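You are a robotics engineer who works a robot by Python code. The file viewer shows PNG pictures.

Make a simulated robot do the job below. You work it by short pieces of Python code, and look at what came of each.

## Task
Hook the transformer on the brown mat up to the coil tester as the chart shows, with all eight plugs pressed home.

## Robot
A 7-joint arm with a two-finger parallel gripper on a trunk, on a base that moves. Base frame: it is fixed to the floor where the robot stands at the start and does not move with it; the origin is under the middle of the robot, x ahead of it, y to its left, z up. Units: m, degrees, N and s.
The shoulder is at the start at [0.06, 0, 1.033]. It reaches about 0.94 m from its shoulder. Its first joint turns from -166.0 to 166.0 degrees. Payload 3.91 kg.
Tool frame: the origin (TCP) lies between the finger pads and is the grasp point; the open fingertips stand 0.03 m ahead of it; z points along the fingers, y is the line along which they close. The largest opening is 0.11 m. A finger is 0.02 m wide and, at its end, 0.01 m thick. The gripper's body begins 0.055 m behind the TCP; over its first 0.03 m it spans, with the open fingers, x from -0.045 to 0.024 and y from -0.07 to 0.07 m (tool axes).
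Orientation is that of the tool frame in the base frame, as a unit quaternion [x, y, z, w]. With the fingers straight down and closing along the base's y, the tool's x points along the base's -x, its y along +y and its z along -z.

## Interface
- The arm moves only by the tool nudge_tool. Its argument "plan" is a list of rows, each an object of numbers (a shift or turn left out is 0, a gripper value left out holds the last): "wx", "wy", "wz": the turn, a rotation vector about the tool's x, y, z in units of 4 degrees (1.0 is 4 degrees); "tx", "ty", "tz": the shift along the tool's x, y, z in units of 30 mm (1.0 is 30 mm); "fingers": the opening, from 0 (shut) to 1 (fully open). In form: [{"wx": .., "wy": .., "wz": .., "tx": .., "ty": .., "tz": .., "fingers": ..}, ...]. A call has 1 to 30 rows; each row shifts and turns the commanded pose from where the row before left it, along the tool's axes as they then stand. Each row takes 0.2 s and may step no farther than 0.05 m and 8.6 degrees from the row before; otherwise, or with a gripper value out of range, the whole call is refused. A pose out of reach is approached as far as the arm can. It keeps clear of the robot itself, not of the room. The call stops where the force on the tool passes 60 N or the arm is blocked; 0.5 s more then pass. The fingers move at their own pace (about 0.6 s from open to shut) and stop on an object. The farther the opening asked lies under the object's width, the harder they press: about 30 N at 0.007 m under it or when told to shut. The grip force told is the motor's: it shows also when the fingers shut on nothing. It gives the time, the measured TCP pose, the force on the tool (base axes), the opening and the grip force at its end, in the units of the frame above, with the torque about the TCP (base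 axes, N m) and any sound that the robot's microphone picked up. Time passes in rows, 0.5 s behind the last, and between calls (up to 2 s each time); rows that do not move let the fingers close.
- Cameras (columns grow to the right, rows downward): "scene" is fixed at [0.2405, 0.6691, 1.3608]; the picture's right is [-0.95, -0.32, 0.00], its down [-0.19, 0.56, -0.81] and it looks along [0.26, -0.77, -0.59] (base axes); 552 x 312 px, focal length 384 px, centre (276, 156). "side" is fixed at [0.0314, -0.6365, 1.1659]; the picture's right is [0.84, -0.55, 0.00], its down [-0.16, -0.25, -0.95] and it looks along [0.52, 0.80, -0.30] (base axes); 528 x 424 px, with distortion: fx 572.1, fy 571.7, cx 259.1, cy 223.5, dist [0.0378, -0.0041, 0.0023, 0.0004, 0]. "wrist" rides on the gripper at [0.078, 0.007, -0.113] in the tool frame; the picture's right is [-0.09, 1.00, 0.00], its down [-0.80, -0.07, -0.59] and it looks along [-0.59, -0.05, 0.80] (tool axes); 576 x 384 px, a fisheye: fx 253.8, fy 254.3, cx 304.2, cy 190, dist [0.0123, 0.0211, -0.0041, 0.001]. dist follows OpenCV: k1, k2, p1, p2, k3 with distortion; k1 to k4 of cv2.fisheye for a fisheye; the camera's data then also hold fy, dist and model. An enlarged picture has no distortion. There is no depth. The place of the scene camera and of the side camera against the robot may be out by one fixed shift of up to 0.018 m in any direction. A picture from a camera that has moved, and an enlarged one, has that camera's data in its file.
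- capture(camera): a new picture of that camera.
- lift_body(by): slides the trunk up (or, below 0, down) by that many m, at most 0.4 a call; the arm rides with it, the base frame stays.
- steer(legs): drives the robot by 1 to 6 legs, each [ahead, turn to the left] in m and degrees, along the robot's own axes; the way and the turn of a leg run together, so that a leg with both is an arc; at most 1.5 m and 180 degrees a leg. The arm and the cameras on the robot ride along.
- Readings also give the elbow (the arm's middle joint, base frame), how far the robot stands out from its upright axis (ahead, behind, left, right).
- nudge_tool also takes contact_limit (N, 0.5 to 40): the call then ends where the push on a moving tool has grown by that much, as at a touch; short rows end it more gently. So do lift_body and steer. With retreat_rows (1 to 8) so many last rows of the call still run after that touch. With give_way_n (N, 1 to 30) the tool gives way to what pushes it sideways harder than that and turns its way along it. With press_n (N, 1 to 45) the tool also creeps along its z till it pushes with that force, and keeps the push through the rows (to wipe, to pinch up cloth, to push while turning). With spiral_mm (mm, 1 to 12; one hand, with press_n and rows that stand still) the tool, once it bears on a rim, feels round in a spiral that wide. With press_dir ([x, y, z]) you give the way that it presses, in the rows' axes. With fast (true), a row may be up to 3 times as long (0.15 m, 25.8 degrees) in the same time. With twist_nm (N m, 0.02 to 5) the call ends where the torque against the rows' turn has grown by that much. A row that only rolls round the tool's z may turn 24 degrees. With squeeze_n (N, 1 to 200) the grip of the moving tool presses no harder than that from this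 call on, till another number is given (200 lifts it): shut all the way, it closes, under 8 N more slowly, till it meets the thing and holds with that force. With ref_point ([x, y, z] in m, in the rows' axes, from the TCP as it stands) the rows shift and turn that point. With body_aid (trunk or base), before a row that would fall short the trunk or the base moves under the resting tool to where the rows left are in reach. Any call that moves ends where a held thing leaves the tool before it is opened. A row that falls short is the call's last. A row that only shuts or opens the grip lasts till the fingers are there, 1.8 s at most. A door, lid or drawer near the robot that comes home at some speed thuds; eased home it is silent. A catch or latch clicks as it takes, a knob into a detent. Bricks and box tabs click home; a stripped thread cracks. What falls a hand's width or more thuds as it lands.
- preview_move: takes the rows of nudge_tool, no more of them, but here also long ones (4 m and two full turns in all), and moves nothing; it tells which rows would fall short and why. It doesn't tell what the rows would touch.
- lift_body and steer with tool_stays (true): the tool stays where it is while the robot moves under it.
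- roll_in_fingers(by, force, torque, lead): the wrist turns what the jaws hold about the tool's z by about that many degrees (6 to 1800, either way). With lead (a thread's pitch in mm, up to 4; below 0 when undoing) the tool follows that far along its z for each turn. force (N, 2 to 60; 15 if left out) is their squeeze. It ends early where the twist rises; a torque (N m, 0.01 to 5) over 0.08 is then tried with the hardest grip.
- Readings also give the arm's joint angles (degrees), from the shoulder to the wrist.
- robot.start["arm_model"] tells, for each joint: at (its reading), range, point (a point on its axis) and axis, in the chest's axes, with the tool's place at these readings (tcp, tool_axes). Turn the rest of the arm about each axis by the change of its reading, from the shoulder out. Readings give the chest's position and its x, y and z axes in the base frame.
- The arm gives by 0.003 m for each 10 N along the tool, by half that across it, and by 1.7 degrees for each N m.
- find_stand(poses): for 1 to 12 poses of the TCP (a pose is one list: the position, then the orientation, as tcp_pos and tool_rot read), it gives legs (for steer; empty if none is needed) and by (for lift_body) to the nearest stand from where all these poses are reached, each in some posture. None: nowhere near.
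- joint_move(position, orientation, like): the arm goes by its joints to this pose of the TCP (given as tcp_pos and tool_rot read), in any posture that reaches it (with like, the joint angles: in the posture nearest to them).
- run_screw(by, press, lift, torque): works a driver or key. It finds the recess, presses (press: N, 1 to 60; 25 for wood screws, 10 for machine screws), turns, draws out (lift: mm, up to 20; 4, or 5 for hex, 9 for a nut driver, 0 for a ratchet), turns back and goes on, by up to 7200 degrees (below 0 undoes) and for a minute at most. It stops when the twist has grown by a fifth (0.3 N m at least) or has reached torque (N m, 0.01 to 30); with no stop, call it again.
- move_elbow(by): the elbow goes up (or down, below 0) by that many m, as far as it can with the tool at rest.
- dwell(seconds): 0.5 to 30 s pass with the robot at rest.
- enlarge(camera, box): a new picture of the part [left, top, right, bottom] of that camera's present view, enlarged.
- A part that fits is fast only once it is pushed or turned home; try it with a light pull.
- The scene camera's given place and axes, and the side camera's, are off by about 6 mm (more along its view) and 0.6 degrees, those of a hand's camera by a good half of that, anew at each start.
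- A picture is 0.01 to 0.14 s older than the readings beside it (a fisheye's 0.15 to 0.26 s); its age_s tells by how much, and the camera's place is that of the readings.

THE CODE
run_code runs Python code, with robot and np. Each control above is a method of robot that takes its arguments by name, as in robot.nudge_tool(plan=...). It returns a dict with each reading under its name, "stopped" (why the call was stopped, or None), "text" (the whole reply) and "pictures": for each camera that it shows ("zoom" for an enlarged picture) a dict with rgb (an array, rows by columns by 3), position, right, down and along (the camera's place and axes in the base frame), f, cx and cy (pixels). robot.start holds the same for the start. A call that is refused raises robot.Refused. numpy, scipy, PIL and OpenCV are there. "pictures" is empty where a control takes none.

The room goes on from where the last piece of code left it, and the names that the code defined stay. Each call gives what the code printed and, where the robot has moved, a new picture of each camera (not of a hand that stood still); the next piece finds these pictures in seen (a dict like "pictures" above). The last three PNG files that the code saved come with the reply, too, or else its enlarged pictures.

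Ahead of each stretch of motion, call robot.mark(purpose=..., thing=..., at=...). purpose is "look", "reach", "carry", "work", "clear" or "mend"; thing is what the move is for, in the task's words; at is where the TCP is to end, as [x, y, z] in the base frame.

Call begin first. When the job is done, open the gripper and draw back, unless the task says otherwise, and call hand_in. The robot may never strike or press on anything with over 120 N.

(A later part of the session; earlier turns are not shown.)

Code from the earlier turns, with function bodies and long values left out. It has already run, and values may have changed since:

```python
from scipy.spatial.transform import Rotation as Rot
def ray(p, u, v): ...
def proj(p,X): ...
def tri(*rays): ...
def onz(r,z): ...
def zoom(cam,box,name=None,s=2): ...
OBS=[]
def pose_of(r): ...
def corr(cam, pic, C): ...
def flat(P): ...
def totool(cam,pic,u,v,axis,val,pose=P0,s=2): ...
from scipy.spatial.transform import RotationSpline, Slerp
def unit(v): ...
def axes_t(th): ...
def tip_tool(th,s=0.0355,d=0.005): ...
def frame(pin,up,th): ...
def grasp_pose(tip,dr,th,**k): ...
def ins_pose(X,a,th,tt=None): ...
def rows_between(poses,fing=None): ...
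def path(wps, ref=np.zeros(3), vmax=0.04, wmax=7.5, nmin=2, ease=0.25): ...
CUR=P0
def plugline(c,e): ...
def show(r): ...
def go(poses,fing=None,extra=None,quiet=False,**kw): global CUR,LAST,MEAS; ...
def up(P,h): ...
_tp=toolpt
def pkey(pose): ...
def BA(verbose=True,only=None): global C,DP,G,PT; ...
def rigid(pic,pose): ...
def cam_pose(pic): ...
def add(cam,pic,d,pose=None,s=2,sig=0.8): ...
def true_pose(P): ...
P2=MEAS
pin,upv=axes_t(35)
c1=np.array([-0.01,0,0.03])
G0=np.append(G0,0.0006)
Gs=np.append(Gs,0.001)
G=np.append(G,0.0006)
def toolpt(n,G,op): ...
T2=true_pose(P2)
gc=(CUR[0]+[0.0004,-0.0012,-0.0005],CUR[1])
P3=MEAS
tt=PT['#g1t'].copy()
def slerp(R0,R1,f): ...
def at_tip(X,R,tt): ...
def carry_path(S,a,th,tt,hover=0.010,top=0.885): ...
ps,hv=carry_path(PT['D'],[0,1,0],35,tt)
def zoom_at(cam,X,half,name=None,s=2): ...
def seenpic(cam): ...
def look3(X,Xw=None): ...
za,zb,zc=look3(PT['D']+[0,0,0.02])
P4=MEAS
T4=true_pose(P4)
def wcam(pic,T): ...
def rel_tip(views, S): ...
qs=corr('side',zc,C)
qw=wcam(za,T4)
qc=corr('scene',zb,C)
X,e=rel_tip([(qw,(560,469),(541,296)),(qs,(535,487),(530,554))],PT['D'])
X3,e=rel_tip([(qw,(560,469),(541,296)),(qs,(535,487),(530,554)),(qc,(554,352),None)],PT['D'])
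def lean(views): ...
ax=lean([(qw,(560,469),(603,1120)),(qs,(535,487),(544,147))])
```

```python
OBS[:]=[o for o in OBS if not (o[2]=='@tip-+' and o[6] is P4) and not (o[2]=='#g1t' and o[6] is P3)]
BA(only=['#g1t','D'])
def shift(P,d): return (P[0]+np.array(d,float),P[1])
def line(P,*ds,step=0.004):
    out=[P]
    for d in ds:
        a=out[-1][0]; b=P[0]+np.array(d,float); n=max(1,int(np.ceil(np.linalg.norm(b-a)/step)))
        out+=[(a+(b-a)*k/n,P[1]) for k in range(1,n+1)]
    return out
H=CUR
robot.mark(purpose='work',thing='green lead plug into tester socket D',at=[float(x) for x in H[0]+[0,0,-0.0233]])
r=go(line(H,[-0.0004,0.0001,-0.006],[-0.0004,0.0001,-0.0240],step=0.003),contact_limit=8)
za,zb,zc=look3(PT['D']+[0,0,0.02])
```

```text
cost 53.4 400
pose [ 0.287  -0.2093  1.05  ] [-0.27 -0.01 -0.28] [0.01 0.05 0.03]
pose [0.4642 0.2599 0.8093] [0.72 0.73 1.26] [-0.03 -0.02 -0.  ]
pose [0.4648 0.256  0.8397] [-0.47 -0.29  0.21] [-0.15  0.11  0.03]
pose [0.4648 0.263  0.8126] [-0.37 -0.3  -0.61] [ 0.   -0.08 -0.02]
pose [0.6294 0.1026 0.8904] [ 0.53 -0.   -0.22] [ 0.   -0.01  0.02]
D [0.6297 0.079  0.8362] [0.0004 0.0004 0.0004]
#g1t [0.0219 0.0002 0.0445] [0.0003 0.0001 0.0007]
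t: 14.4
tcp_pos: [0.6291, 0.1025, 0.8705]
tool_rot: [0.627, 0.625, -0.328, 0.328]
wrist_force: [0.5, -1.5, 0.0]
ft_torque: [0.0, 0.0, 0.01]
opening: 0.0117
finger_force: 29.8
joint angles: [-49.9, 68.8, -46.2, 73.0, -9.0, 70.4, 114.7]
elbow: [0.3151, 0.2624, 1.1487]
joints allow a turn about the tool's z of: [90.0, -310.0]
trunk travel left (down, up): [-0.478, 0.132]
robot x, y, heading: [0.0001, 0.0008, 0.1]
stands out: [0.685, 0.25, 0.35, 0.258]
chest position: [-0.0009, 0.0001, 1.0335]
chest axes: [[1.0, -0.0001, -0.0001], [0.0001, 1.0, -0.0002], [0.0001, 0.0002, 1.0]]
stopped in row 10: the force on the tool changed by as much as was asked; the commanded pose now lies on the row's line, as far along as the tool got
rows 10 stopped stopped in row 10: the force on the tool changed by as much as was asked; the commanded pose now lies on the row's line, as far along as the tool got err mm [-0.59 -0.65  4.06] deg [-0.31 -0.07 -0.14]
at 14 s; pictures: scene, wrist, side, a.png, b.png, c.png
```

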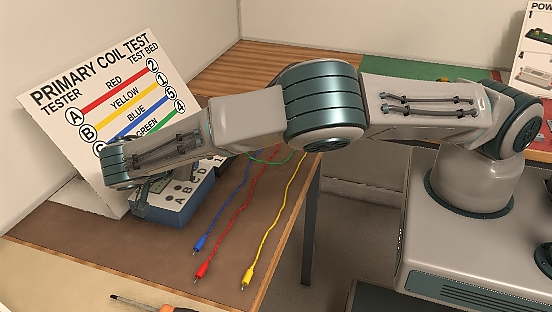

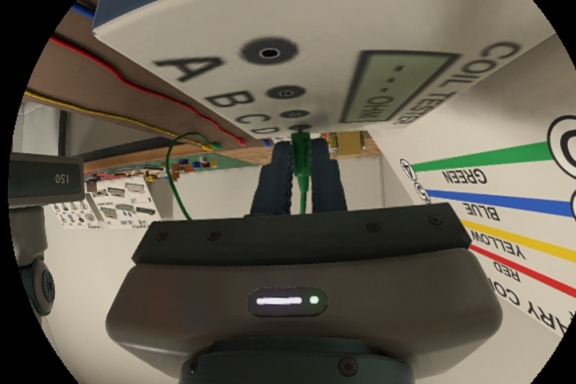

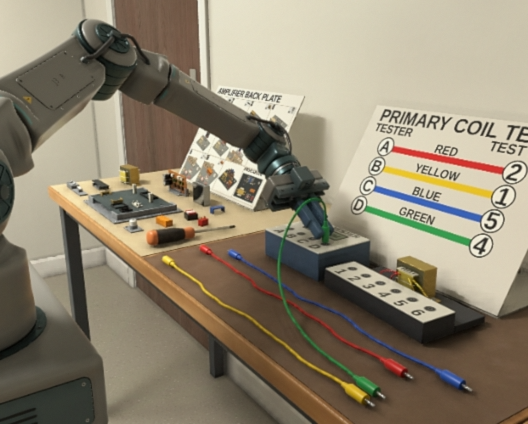

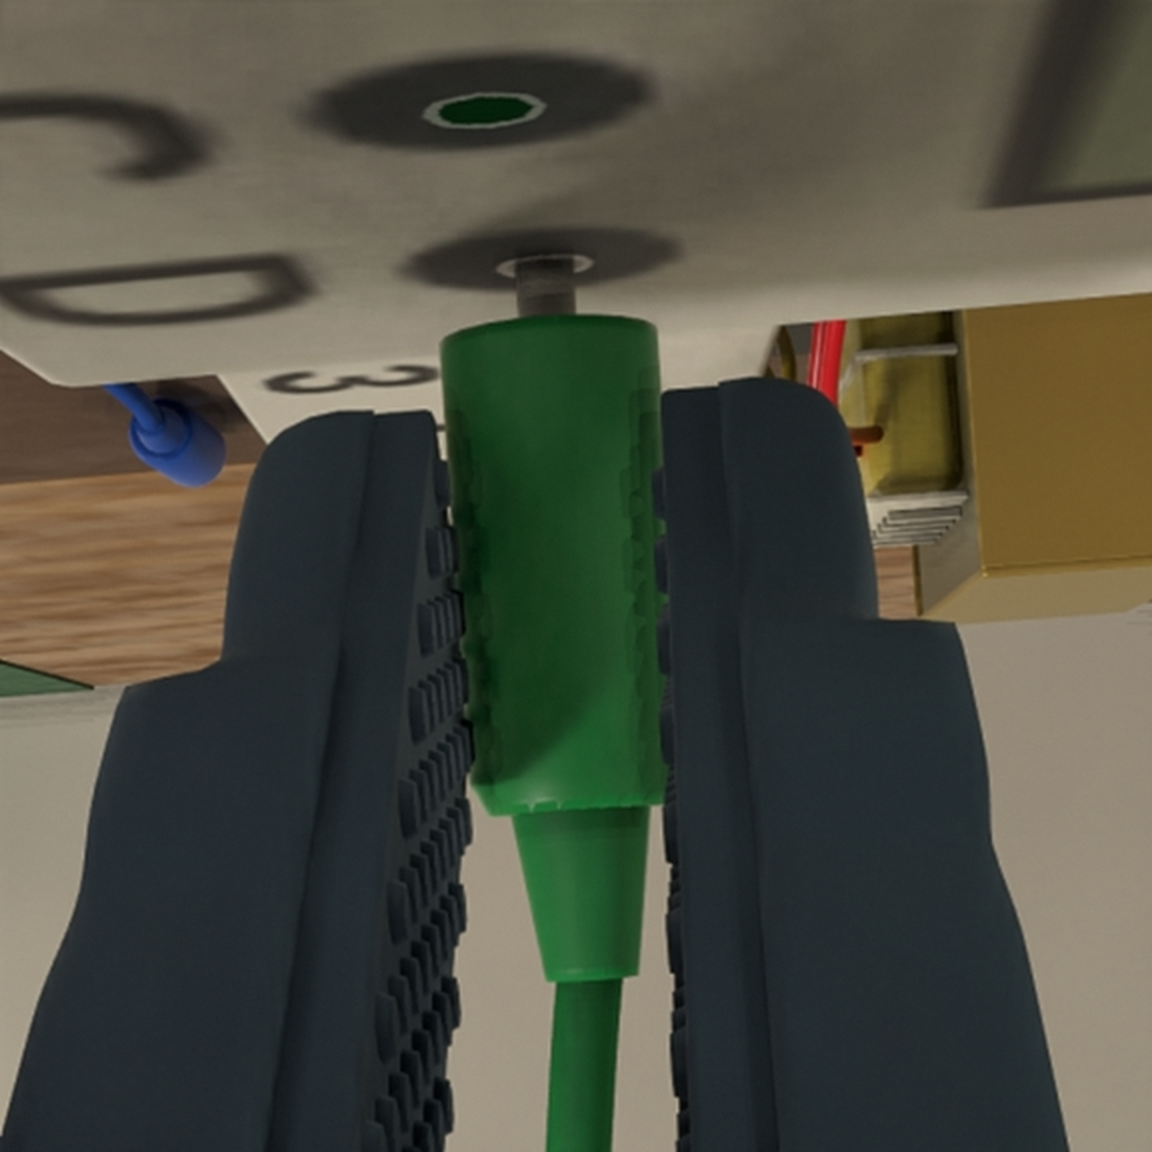

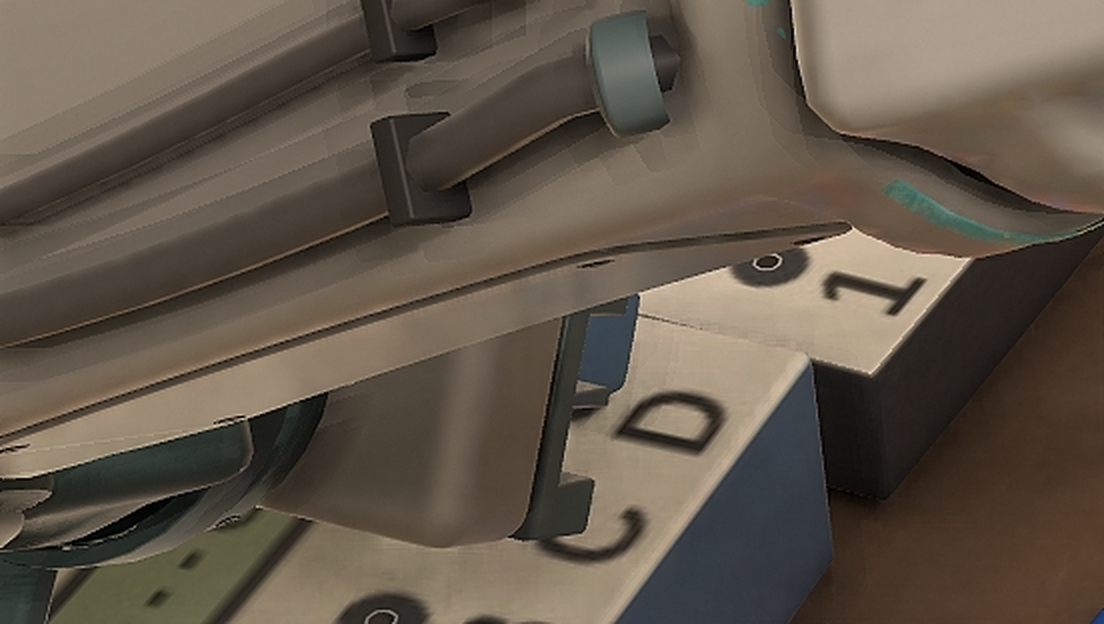

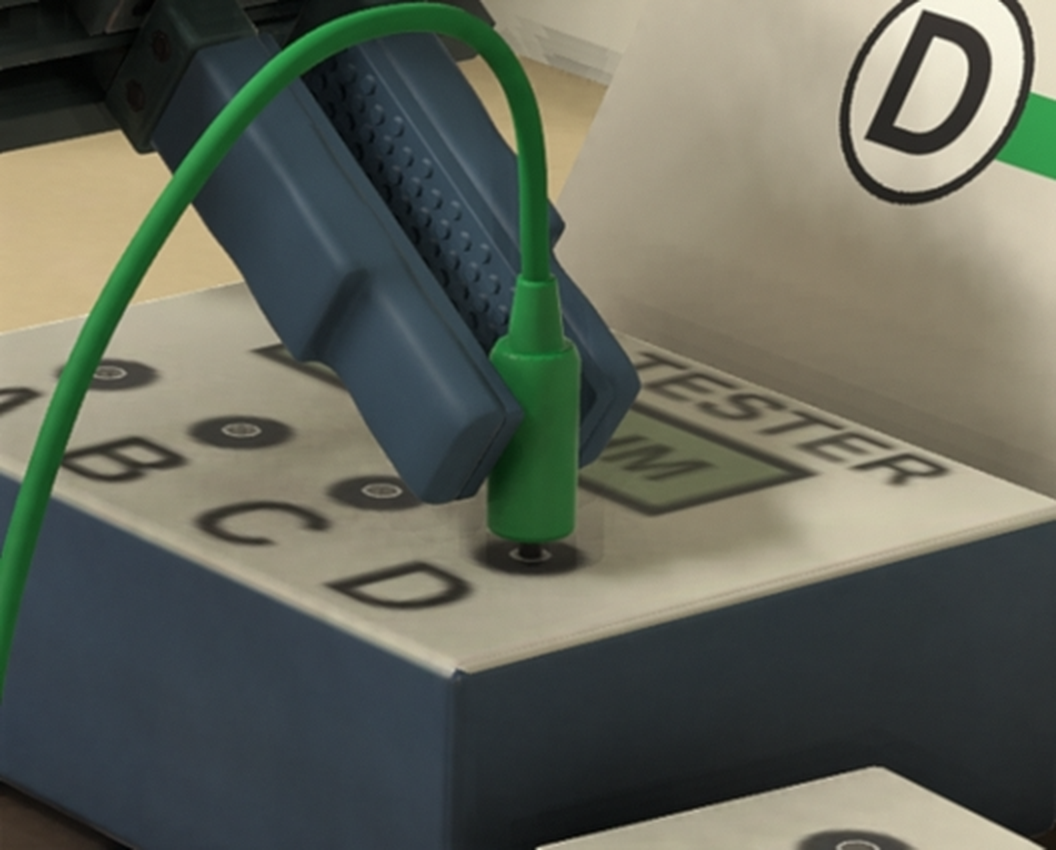

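```python
CUR=shift(H,[-0.0004,0.0001,-0.0198])
r=go(line(CUR,[0,-0.0008,-0.0075],step=0.002),extra=[{},{}],contact_limit=32)
za,zb,zc=look3(PT['D']+[0,0,0.02])
```

```text
t: 15.7
tcp_pos: [0.629, 0.1032, 0.8668]
tool_rot: [0.627, 0.626, -0.328, 0.327]
wrist_force: [-1.6, 1.0, 7.5]
mean force: [-1.65, 0.89, 8.41]
ft_torque: [-0.16, 0.05, -0.04]
opening: 0.0117
finger_force: 29.9
joint angles: [-49.6, 69.2, -45.9, 72.7, -8.9, 70.4, 114.7]
elbow: [0.3176, 0.2602, 1.1457]
joints allow a turn about the tool's z of: [90.0, -320.0]
trunk travel left (down, up): [-0.478, 0.132]
robot x, y, heading: [0.0001, 0.0008, 0.1]
stands out: [0.685, 0.25, 0.349, 0.258]
chest position: [-0.0017, 0.0006, 1.033]
chest axes: [[1.0, 0.0002, 0.0006], [-0.0002, 1.0, -0.0002], [-0.0006, 0.0002, 1.0]]
heard: snap
rows 6 stopped None err mm [-0.69  0.85  3.66] deg [-0.2   0.03 -0.11]
at 16 s; pictures: scene, wrist, side, a.png, b.png, c.png
```

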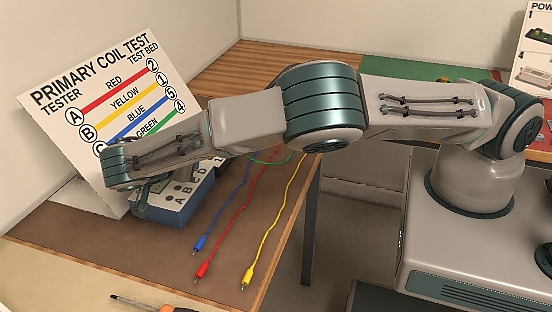

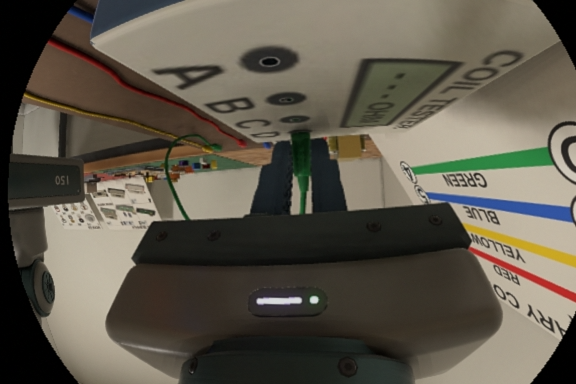

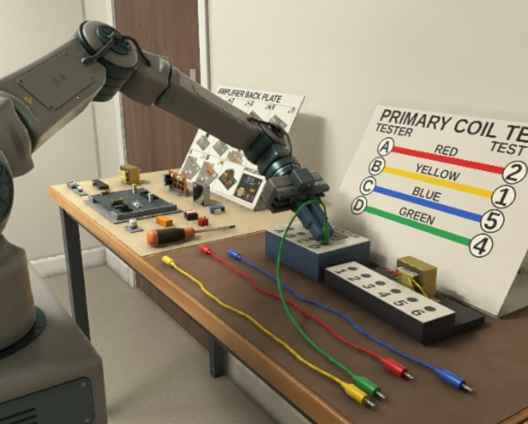

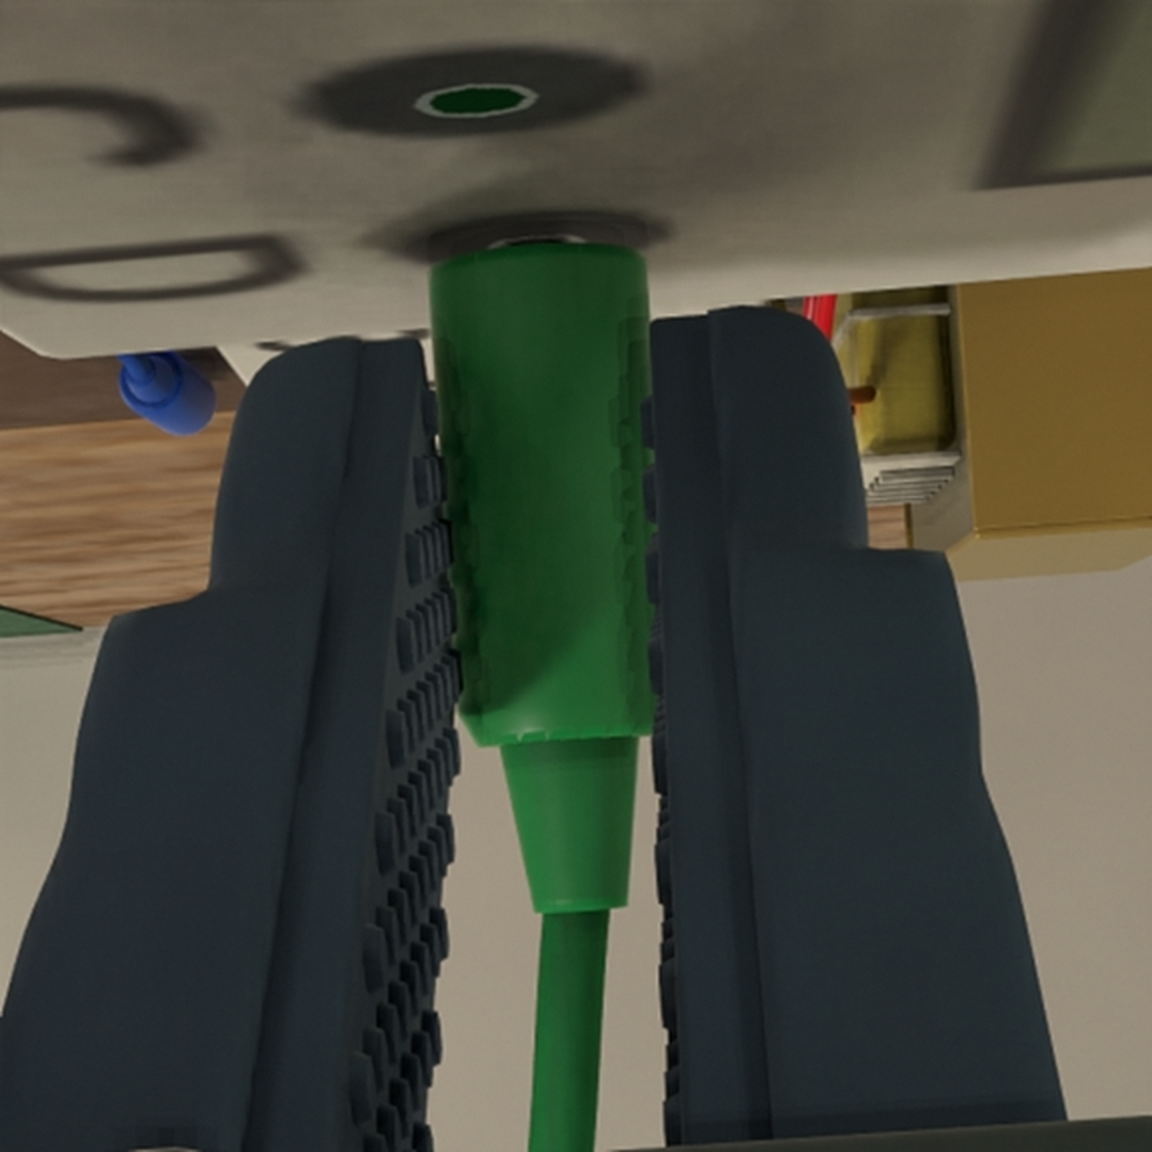

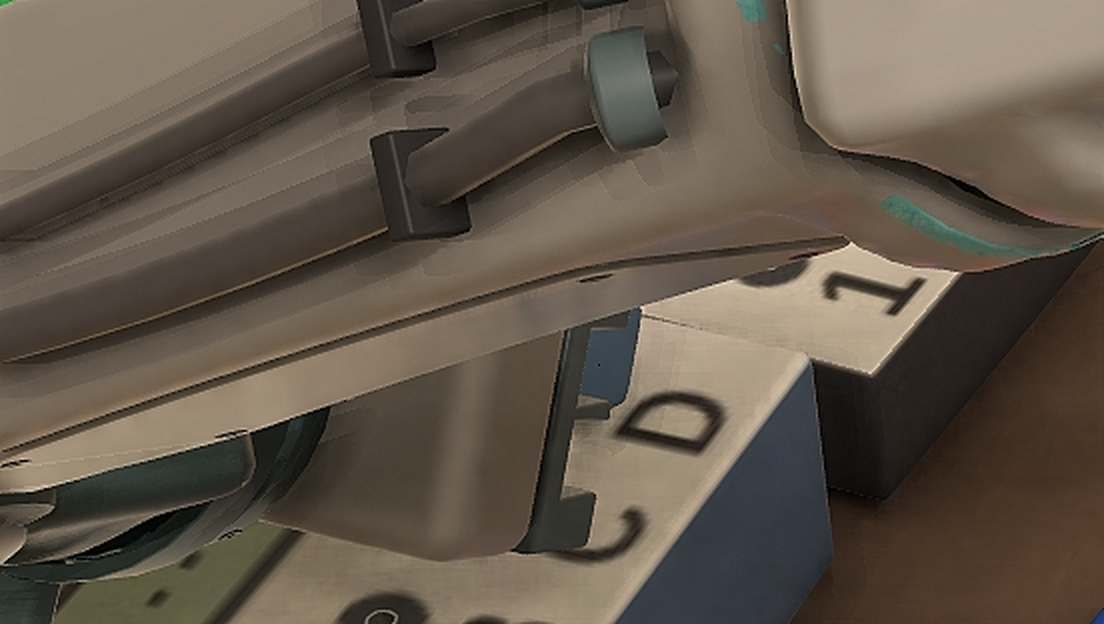

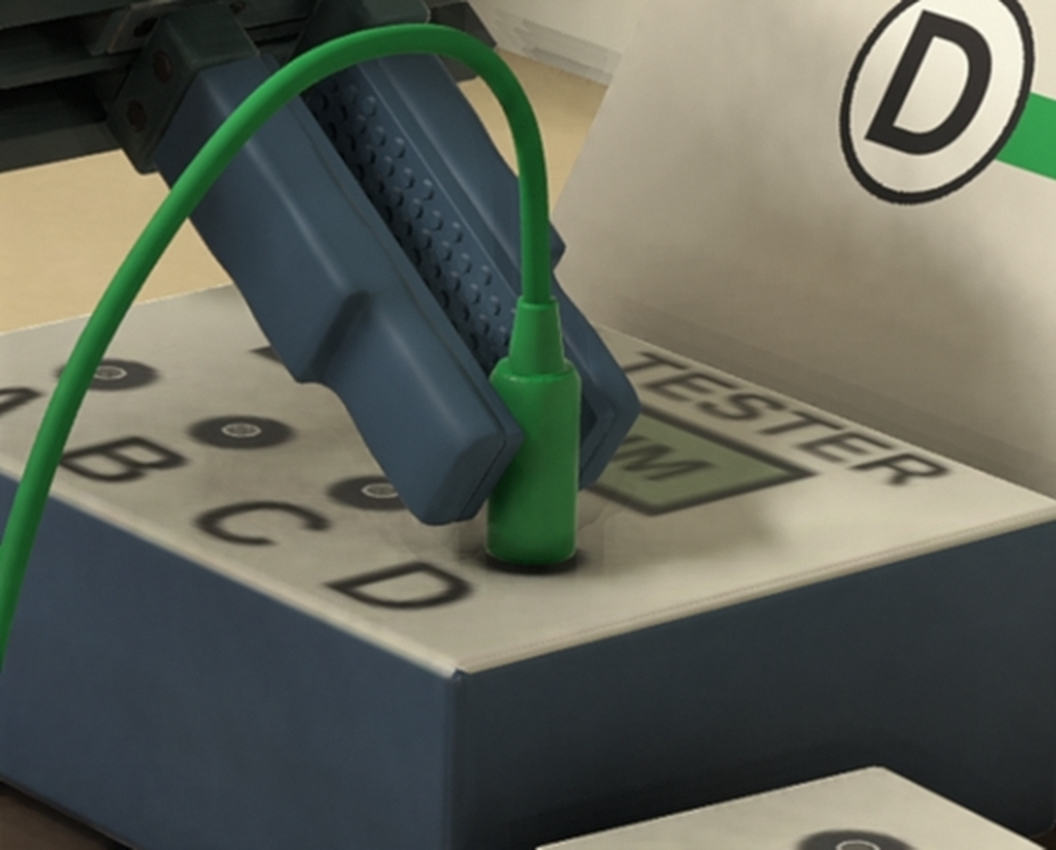

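```python
zc_prev=zc; za_prev=za
r=go(line(CUR,[0,-0.0003,-0.0035],step=0.002),extra=[{},{}],contact_limit=20)
za=zoom('wrist',[270,105,334,169],'a.png'); zc=zoom_at('side',PT['D']+[0,0,0.02],(44,35),'c.png')
def plugrows(z,col):
    im=z['rgb'].astype(float); gch=im[:,col,1]-0.5*(im[:,col,0]+im[:,col,2]); idx=np.where(gch>25)[0]; return idx.max()
print(plugrows(zc_prev,266),plugrows(zc,266))
```

```text
t: 16.7
tcp_pos: [0.6289, 0.103, 0.8664]
tool_rot: [0.627, 0.626, -0.329, 0.328]
wrist_force: [-1.7, 1.3, 13.0]
mean force: [-2.03, 0.99, 12.6]
ft_torque: [-0.26, 0.09, -0.05]
opening: 0.0117
finger_force: 30.3
joint angles: [-49.6, 69.5, -45.9, 72.5, -8.9, 70.5, 114.8]
elbow: [0.3158, 0.2625, 1.1414]
joints allow a turn about the tool's z of: [90.0, -320.0]
trunk travel left (down, up): [-0.478, 0.132]
robot x, y, heading: [0.0001, 0.0008, 0.1]
stands out: [0.685, 0.25, 0.35, 0.258]
chest position: [-0.002, 0.0006, 1.033]
chest axes: [[1.0, 0.0, 0.001], [0.0, 1.0, -0.0002], [-0.001, 0.0002, 1.0]]
rows 4 stopped None err mm [-0.79  0.95  6.76] deg [-0.34  0.03 -0.11]
280 283
at 17 s; pictures: scene, wrist, side, a.png, c.png
```

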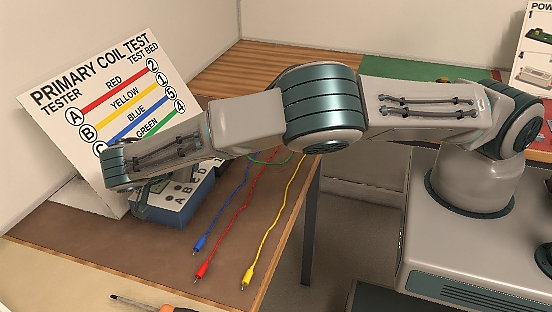

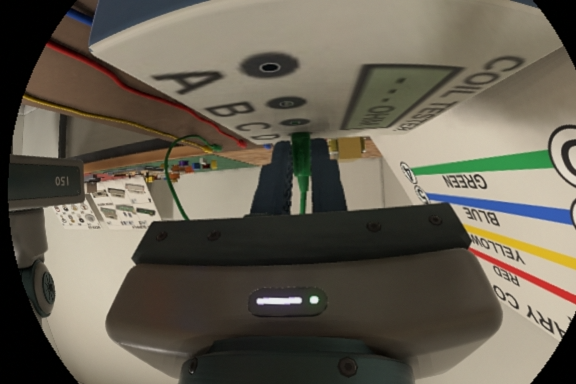

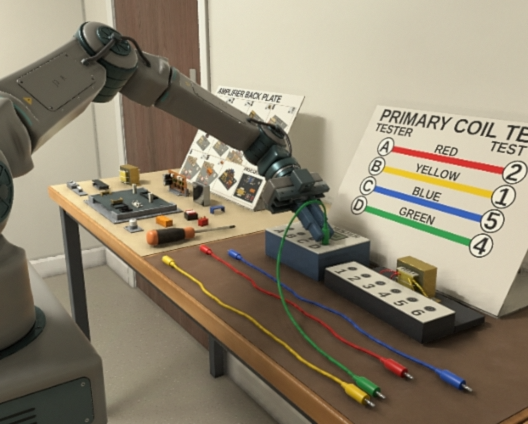

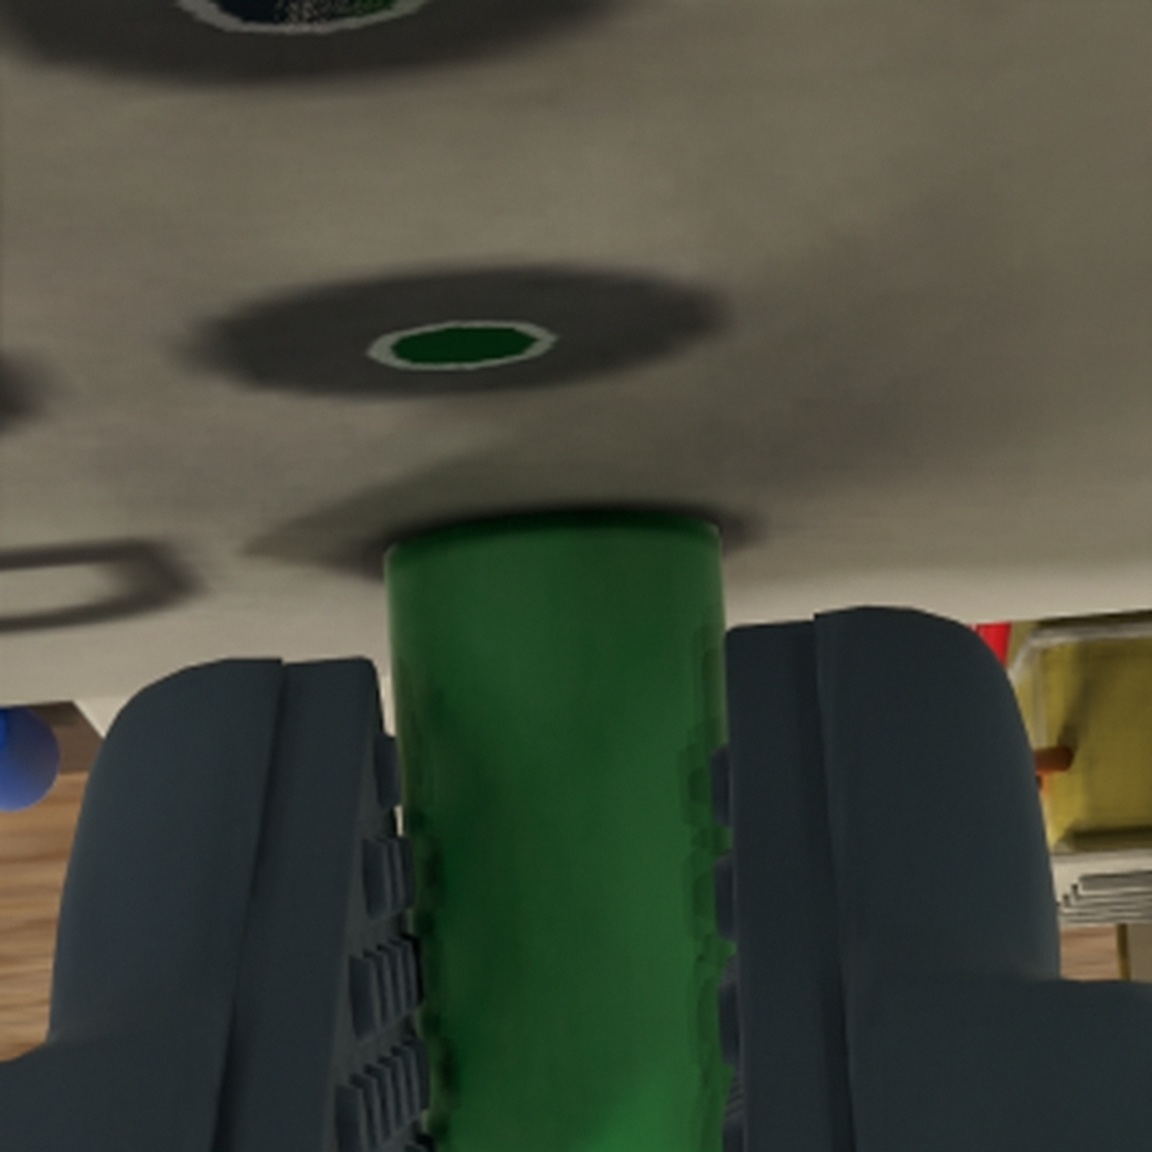

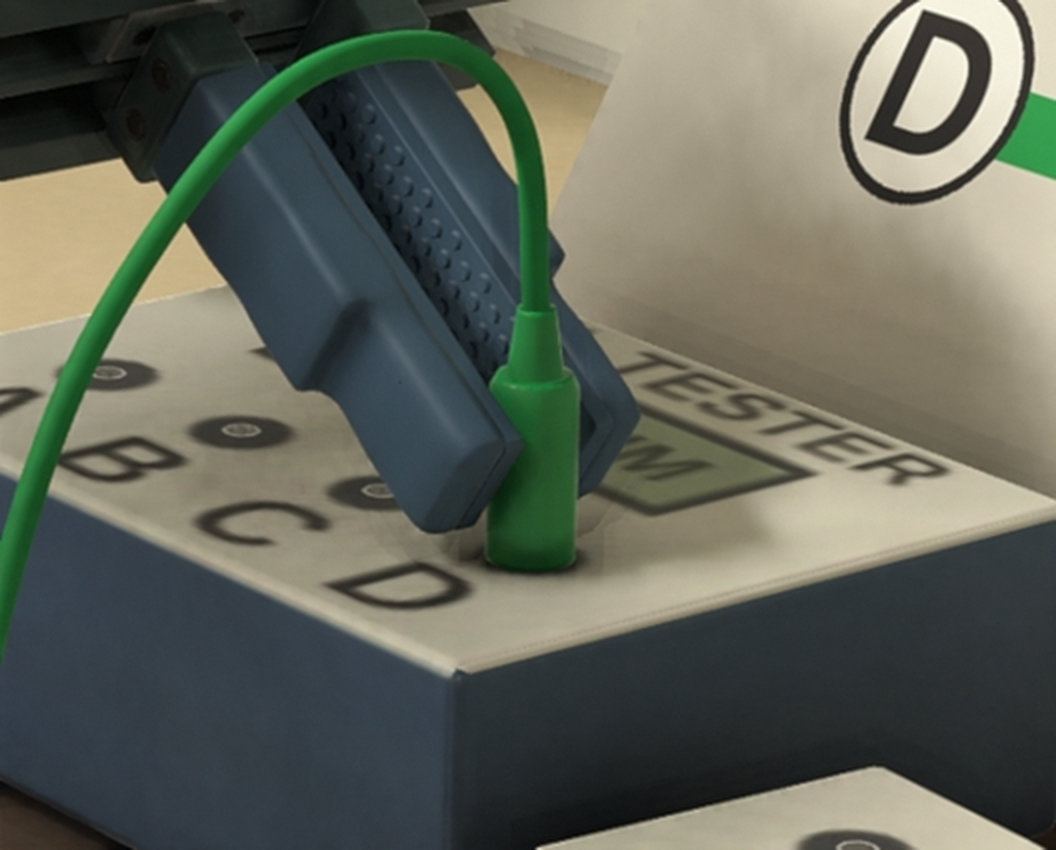

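```python
r=go(line(CUR,[-0.0003,0.0009,0.0082],step=0.003),extra=[{},{}])
za=zoom('wrist',[270,105,334,169],'a.png'); zc=zoom_at('side',PT['D']+[0,0,0.02],(44,35),'c.png')
print(plugrows(zc,266))
zd=zoom('side',[230,180,440,424],'b.png')
```

```text
t: 17.8
tcp_pos: [0.629, 0.1025, 0.8668]
tool_rot: [0.629, 0.628, -0.326, 0.323]
wrist_force: [0.0, -0.3, -5.2]
mean force: [-0.18, -0.5, -5.18]
ft_torque: [0.09, 0.04, -0.01]
opening: 0.0117
finger_force: 30.4
joint angles: [-49.6, 68.8, -45.8, 73.1, -8.7, 70.0, 114.5]
elbow: [0.3182, 0.2605, 1.1478]
joints allow a turn about the tool's z of: [90.0, -310.0]
trunk travel left (down, up): [-0.478, 0.132]
robot x, y, heading: [0.0001, 0.0008, 0.1]
stands out: [0.686, 0.25, 0.349, 0.258]
chest position: [0.0003, 0.0022, 1.0326]
chest axes: [[1.0, -0.0003, -0.0004], [0.0003, 1.0, -0.0002], [0.0004, 0.0002, 1.0]]
rows 5 stopped None err mm [-0.39 -0.45 -1.04] deg [ 0.38  0.18 -0.18]
283
at 18 s; pictures: scene, wrist, side, a.png, c.png, b.png
```

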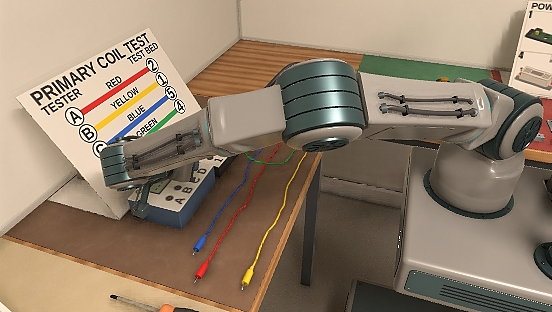

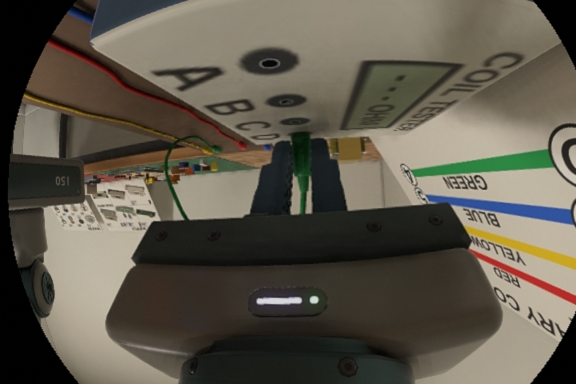

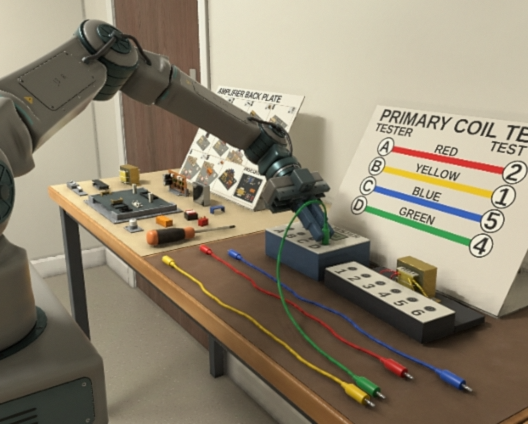

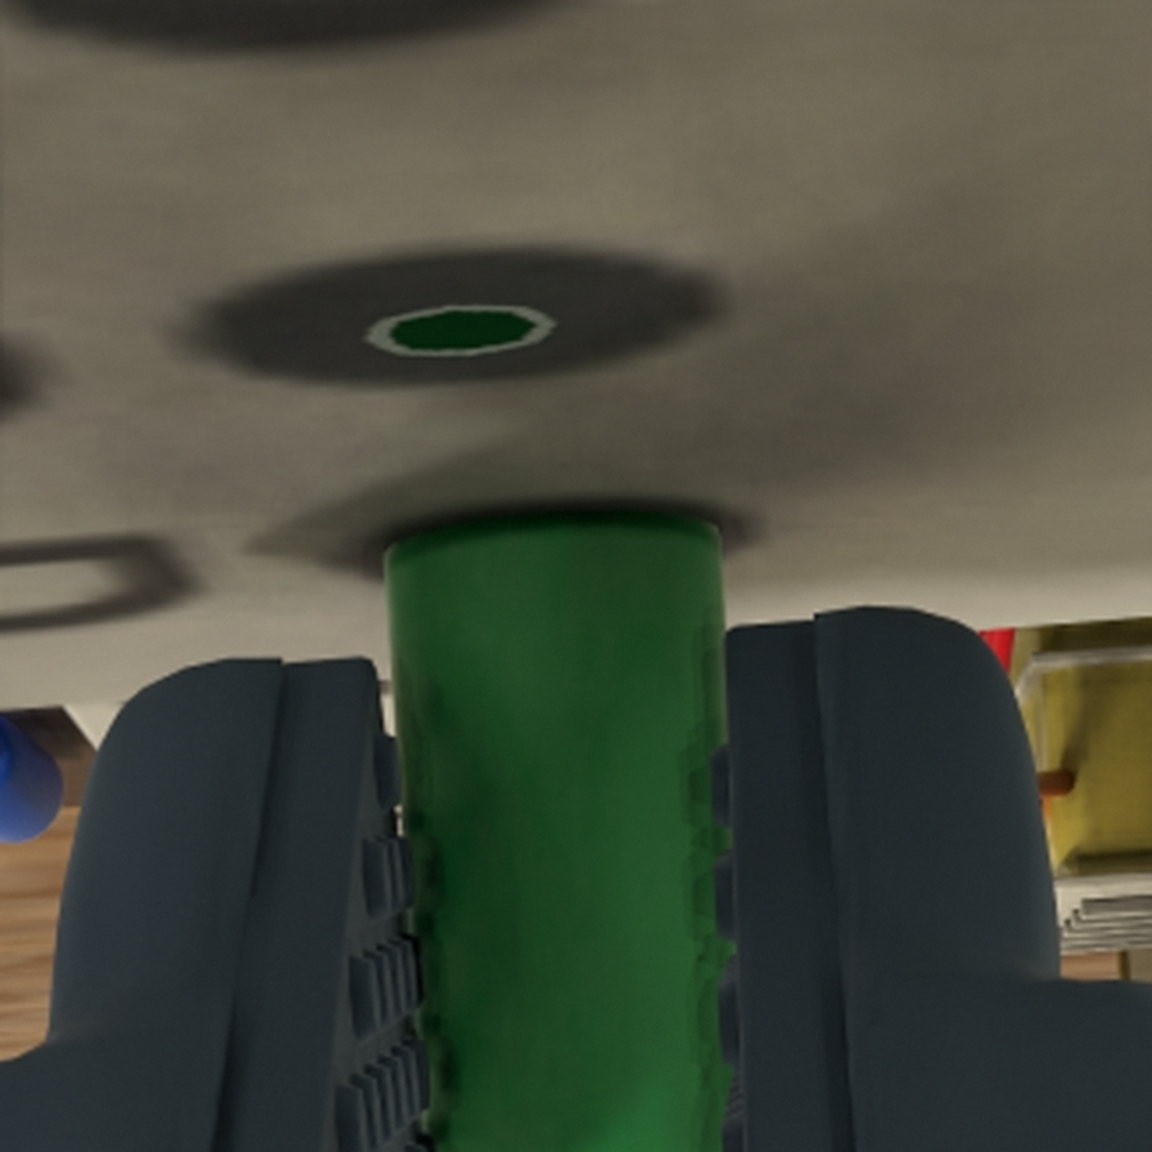

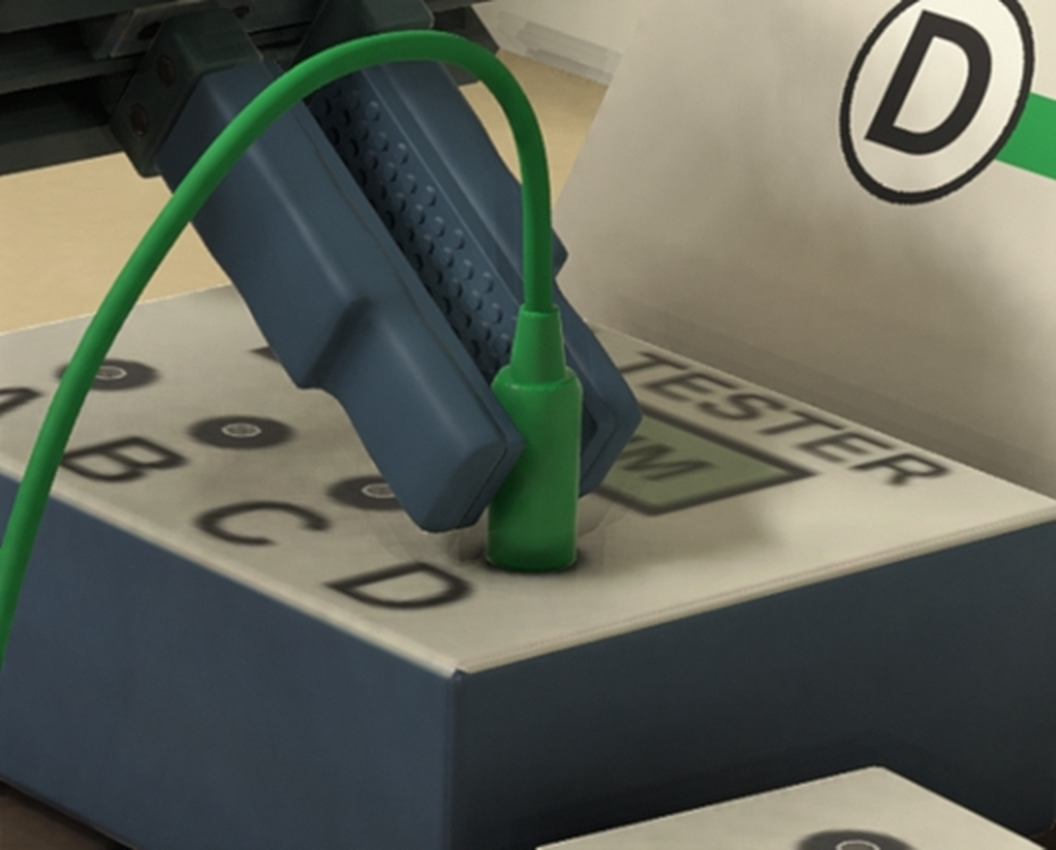

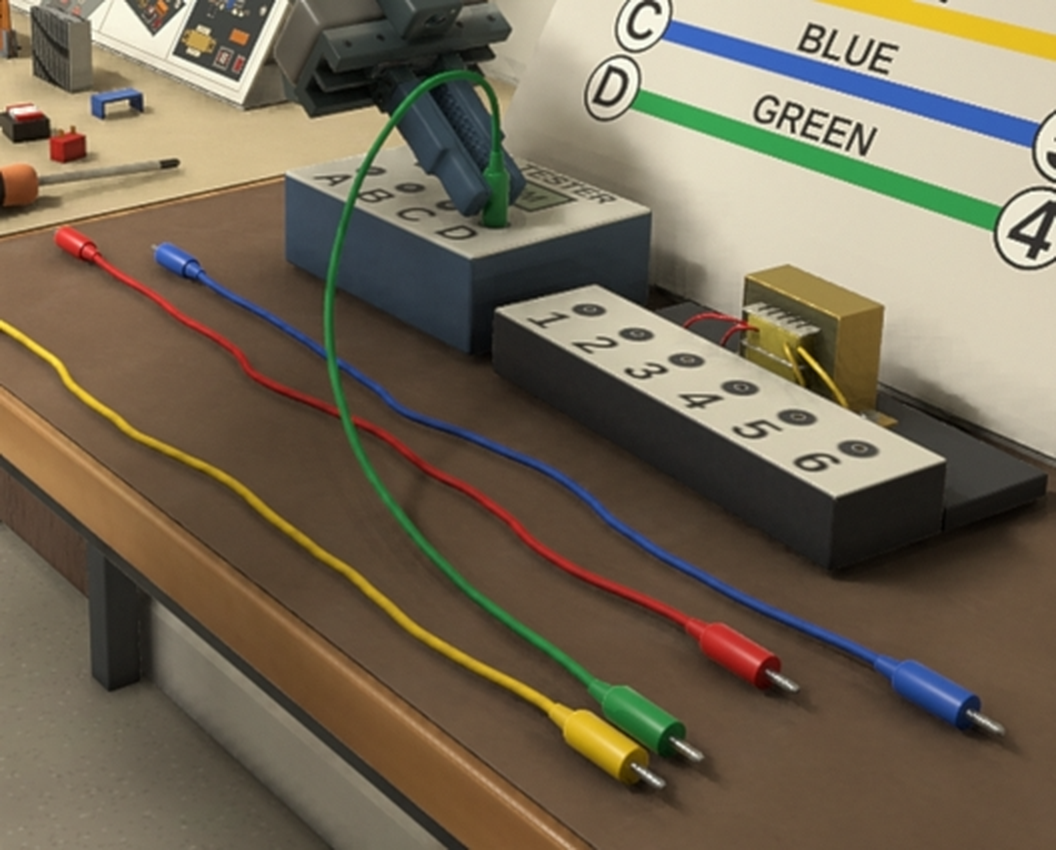

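```python
zb=zoom('scene',[180,230,272,290],'a.png'); zc=zoom('side',[330,340,490,424],'b.png')
def boxpts(lo,hi,n=0.008):
    ax=[np.linspace(l,h,max(2,int((h-l)/n)+2)) for l,h in zip(lo,hi)]
    return np.stack(np.meshgrid(*ax),-1).reshape(-1,3)
def handpts(op=0.024):
    parts={'fing':np.vstack([boxpts([-0.01,op/2,0.002],[0.01,op/2+0.01,0.03],0.004),boxpts([-0.01,-op/2-0.01,0.002],[0.01,-op/2,0.03],0.004),boxpts([-0.012,op/2,-0.055],[0.012,op/2+0.016,0.002]),boxpts([-0.012,-op/2-0.016,-0.055],[0.012,-op/2,0.002])]),
    'body':np.vstack([boxpts([-0.024,-0.056,-0.10],[0.024,0.056,-0.0545]),boxpts([-0.045,-0.018,-0.092],[-0.024,0.018,-0.056]),boxpts([-0.038,-0.038,-0.24],[0.038,0.038,-0.10],0.012)]),
    'cam':np.vstack([boxpts([0.068,-0.008,-0.142],[0.106,0.022,-0.105]),boxpts([0.03,0,-0.132],[0.07,0.014,-0.12])])}
    return parts
BOX={'tester':([0.591,0.049,0.78],[0.712,0.211,0.8365]),'bed':([0.578,-0.191,0.78],[0.652,0.032,0.8168]),'xf':([0.652,-0.118,0.78],[0.692,-0.05,0.845]),'mat':([0.38,-0.9,0.7],[0.95,0.9,0.7803])}
def plugged(s): BOX['plug'+s]=(PT[s]-[0.007,0.007,0],PT[s]+[0.007,0.007,0.039])
def clearance(ps,op=0.024,skip=()):
    out={}
    for nm,pts in handpts(op).items():
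        for i,(p,R) in enumerate(ps):
            W=p+pts@R.T
            for b,(lo,hi) in BOX.items():
                if b in skip: continue
                d=np.linalg.norm(np.maximum(0,np.maximum(np.array(lo)-W,W-np.array(hi))),axis=1).min()
                if d<out.get((nm,b),(1,0))[0]: out[(nm,b)]=(d,i)
            d=((0.73+(W[:,2]-0.78)*0.3-W[:,0])).min()
            if d<out.get((nm,'chart'),(1,0))[0]: out[(nm,'chart')]=(d,i)
    print({k:(round(v[0]*1000,1),v[1]) for k,v in out.items() if v[0]<0.025})
plugged('D')
FT=np.array([0,0,0.03])
def next_path(g,start,back=0.035,top=0.885):
    X0=start[0]+start[1]@FT; X1=g[0]+g[1]@FT
    w1=(start[0]-start[1][:,2]*back,start[1])
    Xa=w1[0]+w1[1]@FT; Xm=Xa+0.6*(X1-Xa); Xm[2]=top
    w2=at_tip(Xm,slerp(start[1],g[1],0.55),FT)
    w3=at_tip(X1+[0,0,0.035],slerp(start[1],g[1],0.99),FT)
    return path([start,w1,w2,w3,up(g,0.012)],ref=FT,vmax=0.03,wmax=7)
def gpose(c,e,th,d=0.0058,s=0.0358):
    t,dr=plugline(c,e); return grasp_pose([t[0],t[1],0.7866],dr,th,d=d,s=s)
g=gpose('b','P',35); print(g[0],plugline('b','P'))
N=shift(CUR,[0,0,-0.0018])
ps=next_path(g,N)+line(up(g,0.012),[0,0,-0.012],step=0.005)[1:]
print(len(ps)); clearance(ps)
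print(proj(corr('scene',zb,C),[PT['bPt'],PT['rPt'],PT['yPt']])*2)
```

```text
[0.5375 0.2166 0.8111] (array([0.5377, 0.2614, 0.7865]), array([ 0.0041,  1.    , -0.004 ]))
25
{('fing', 'tester'): (np.float64(4.1), 0), ('fing', 'mat'): (np.float64(0.5), 24), ('fing', 'plugD'): (np.float64(4.7), 0), ('body', 'tester'): (np.float64(5.5), 24)}
[[207.4946 258.4759]
 [222.054  548.7391]
 [715.0311 620.1968]]
at 18 s; pictures: a.png, b.png
```

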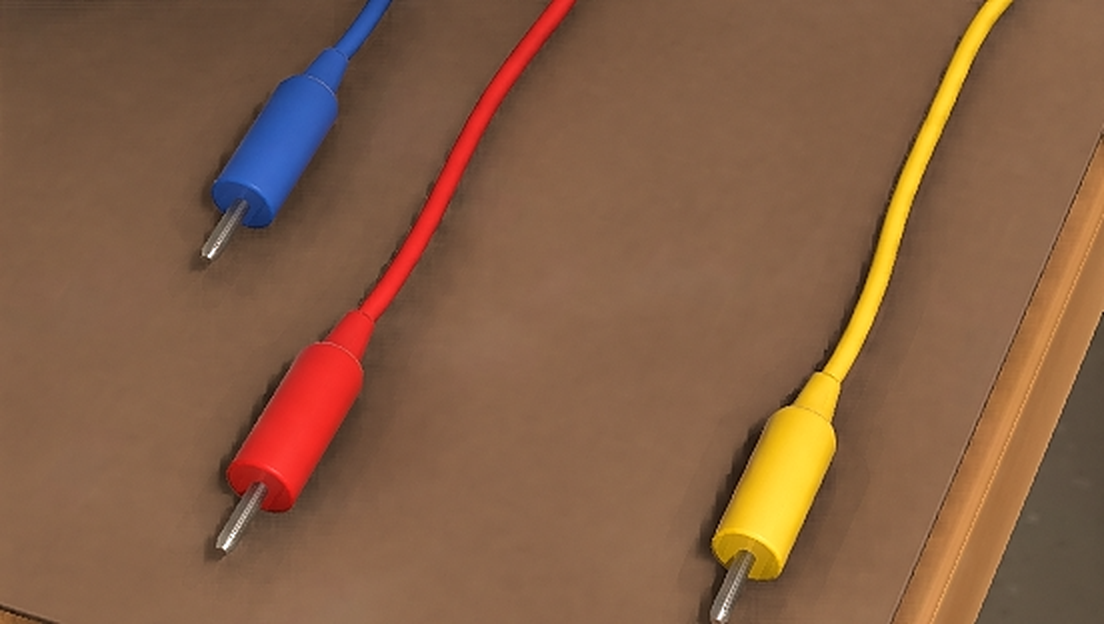

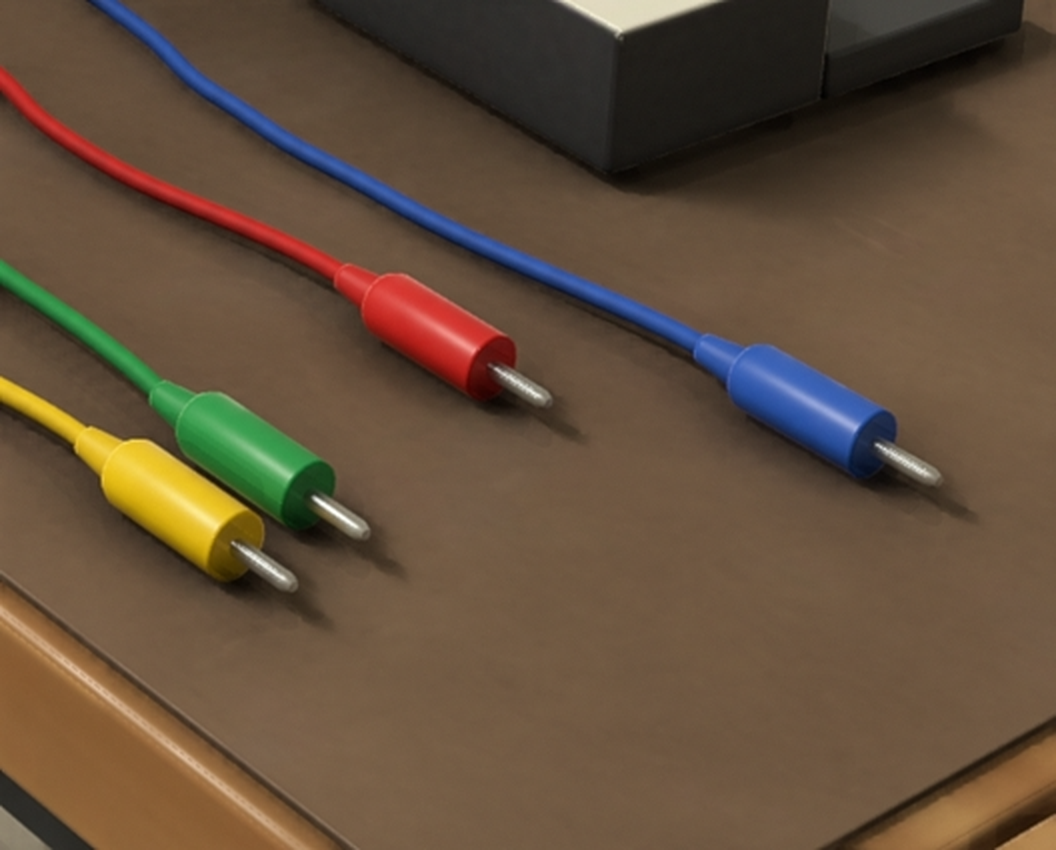

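```python
def release(dz,thing,back=0.03,op=0.22):
    N=shift(CUR,[0,0,dz]); B=(N[0]-N[1][:,2]*back,N[1])
    robot.mark(purpose='clear',thing=thing,at=[float(x) for x in B[0]])
    ps=[CUR,N,N]+[(N[0]+(B[0]-N[0])*f,N[1]) for f in (0.15,0.55,1.0)]
    return go(ps,fing=[None]+[op]*4,quiet=True)
def reach_path(g,start,top=0.885,f=0.55):
    X0=start[0]+start[1]@FT; X1=g[0]+g[1]@FT
    Xm=X0+0.6*(X1-X0); Xm[2]=top
    w2=at_tip(Xm,slerp(start[1],g[1],f),FT)
    w3=at_tip(X1+[0,0,0.035],slerp(start[1],g[1],0.99),FT)
    return path([start,w2,w3,up(g,0.009)],ref=FT,vmax=0.03,wmax=7)+line(up(g,0.009),[0,0,-0.009],step=0.005)[1:]
r=release(-0.0018,'green lead plug in socket D'); print(r['opening'],r['wrist_force'])
ps=reach_path(g,CUR); print(len(ps)); clearance(ps)
robot.mark(purpose='reach',thing='blue lead plug (tester end)',at=[float(x) for x in g[0]])
r=go(ps)
WB=[255,95,355,195]
za=zoom('wrist',WB,'a.png'); zb=zoom_at('scene',g[0]+g[1]@FT,(46,26),'b.png'); zc=zoom_at('side',g[0]+g[1]@FT+[0,-0.02,0.03],(70,56),'c.png')
```

```text
rows 5 stopped None err mm [0.11 0.07 0.85] deg [-0.09 -0.    0.  ]
0.0244 [1.4, -0.1, -0.3]
22
{('fing', 'tester'): (np.float64(21.3), 0), ('fing', 'mat'): (np.float64(0.5), 21), ('fing', 'plugD'): (np.float64(12.1), 0), ('body', 'tester'): (np.float64(5.5), 21)}
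t: 24.0
tcp_pos: [0.5364, 0.2169, 0.8096]
tool_rot: [0.676, 0.672, 0.214, -0.214]
wrist_force: [0.3, 0.0, -0.1]
ft_torque: [-0.03, 0.03, 0.01]
opening: 0.0244
finger_force: 0.0
joint angles: [-8.2, 45.2, 4.5, 108.2, 61.7, 36.0, 47.1]
elbow: [0.3524, 0.0463, 1.2779]
joints allow a turn about the tool's z of: [130.0, -320.0]
trunk travel left (down, up): [-0.478, 0.132]
robot x, y, heading: [0.0001, 0.0008, 0.1]
stands out: [0.597, 0.25, 0.258, 0.258]
chest position: [-0.0, 0.002, 1.0327]
chest axes: [[1.0, 0.0, -0.0001], [0.0, 1.0, -0.0001], [0.0001, 0.0001, 1.0]]
rows 21 stopped None err mm [-1.15  0.31 -1.51] deg [ 0.23  0.1  -0.08]
at 24 s; pictures: scene, wrist, side, a.png, b.png, c.png
```

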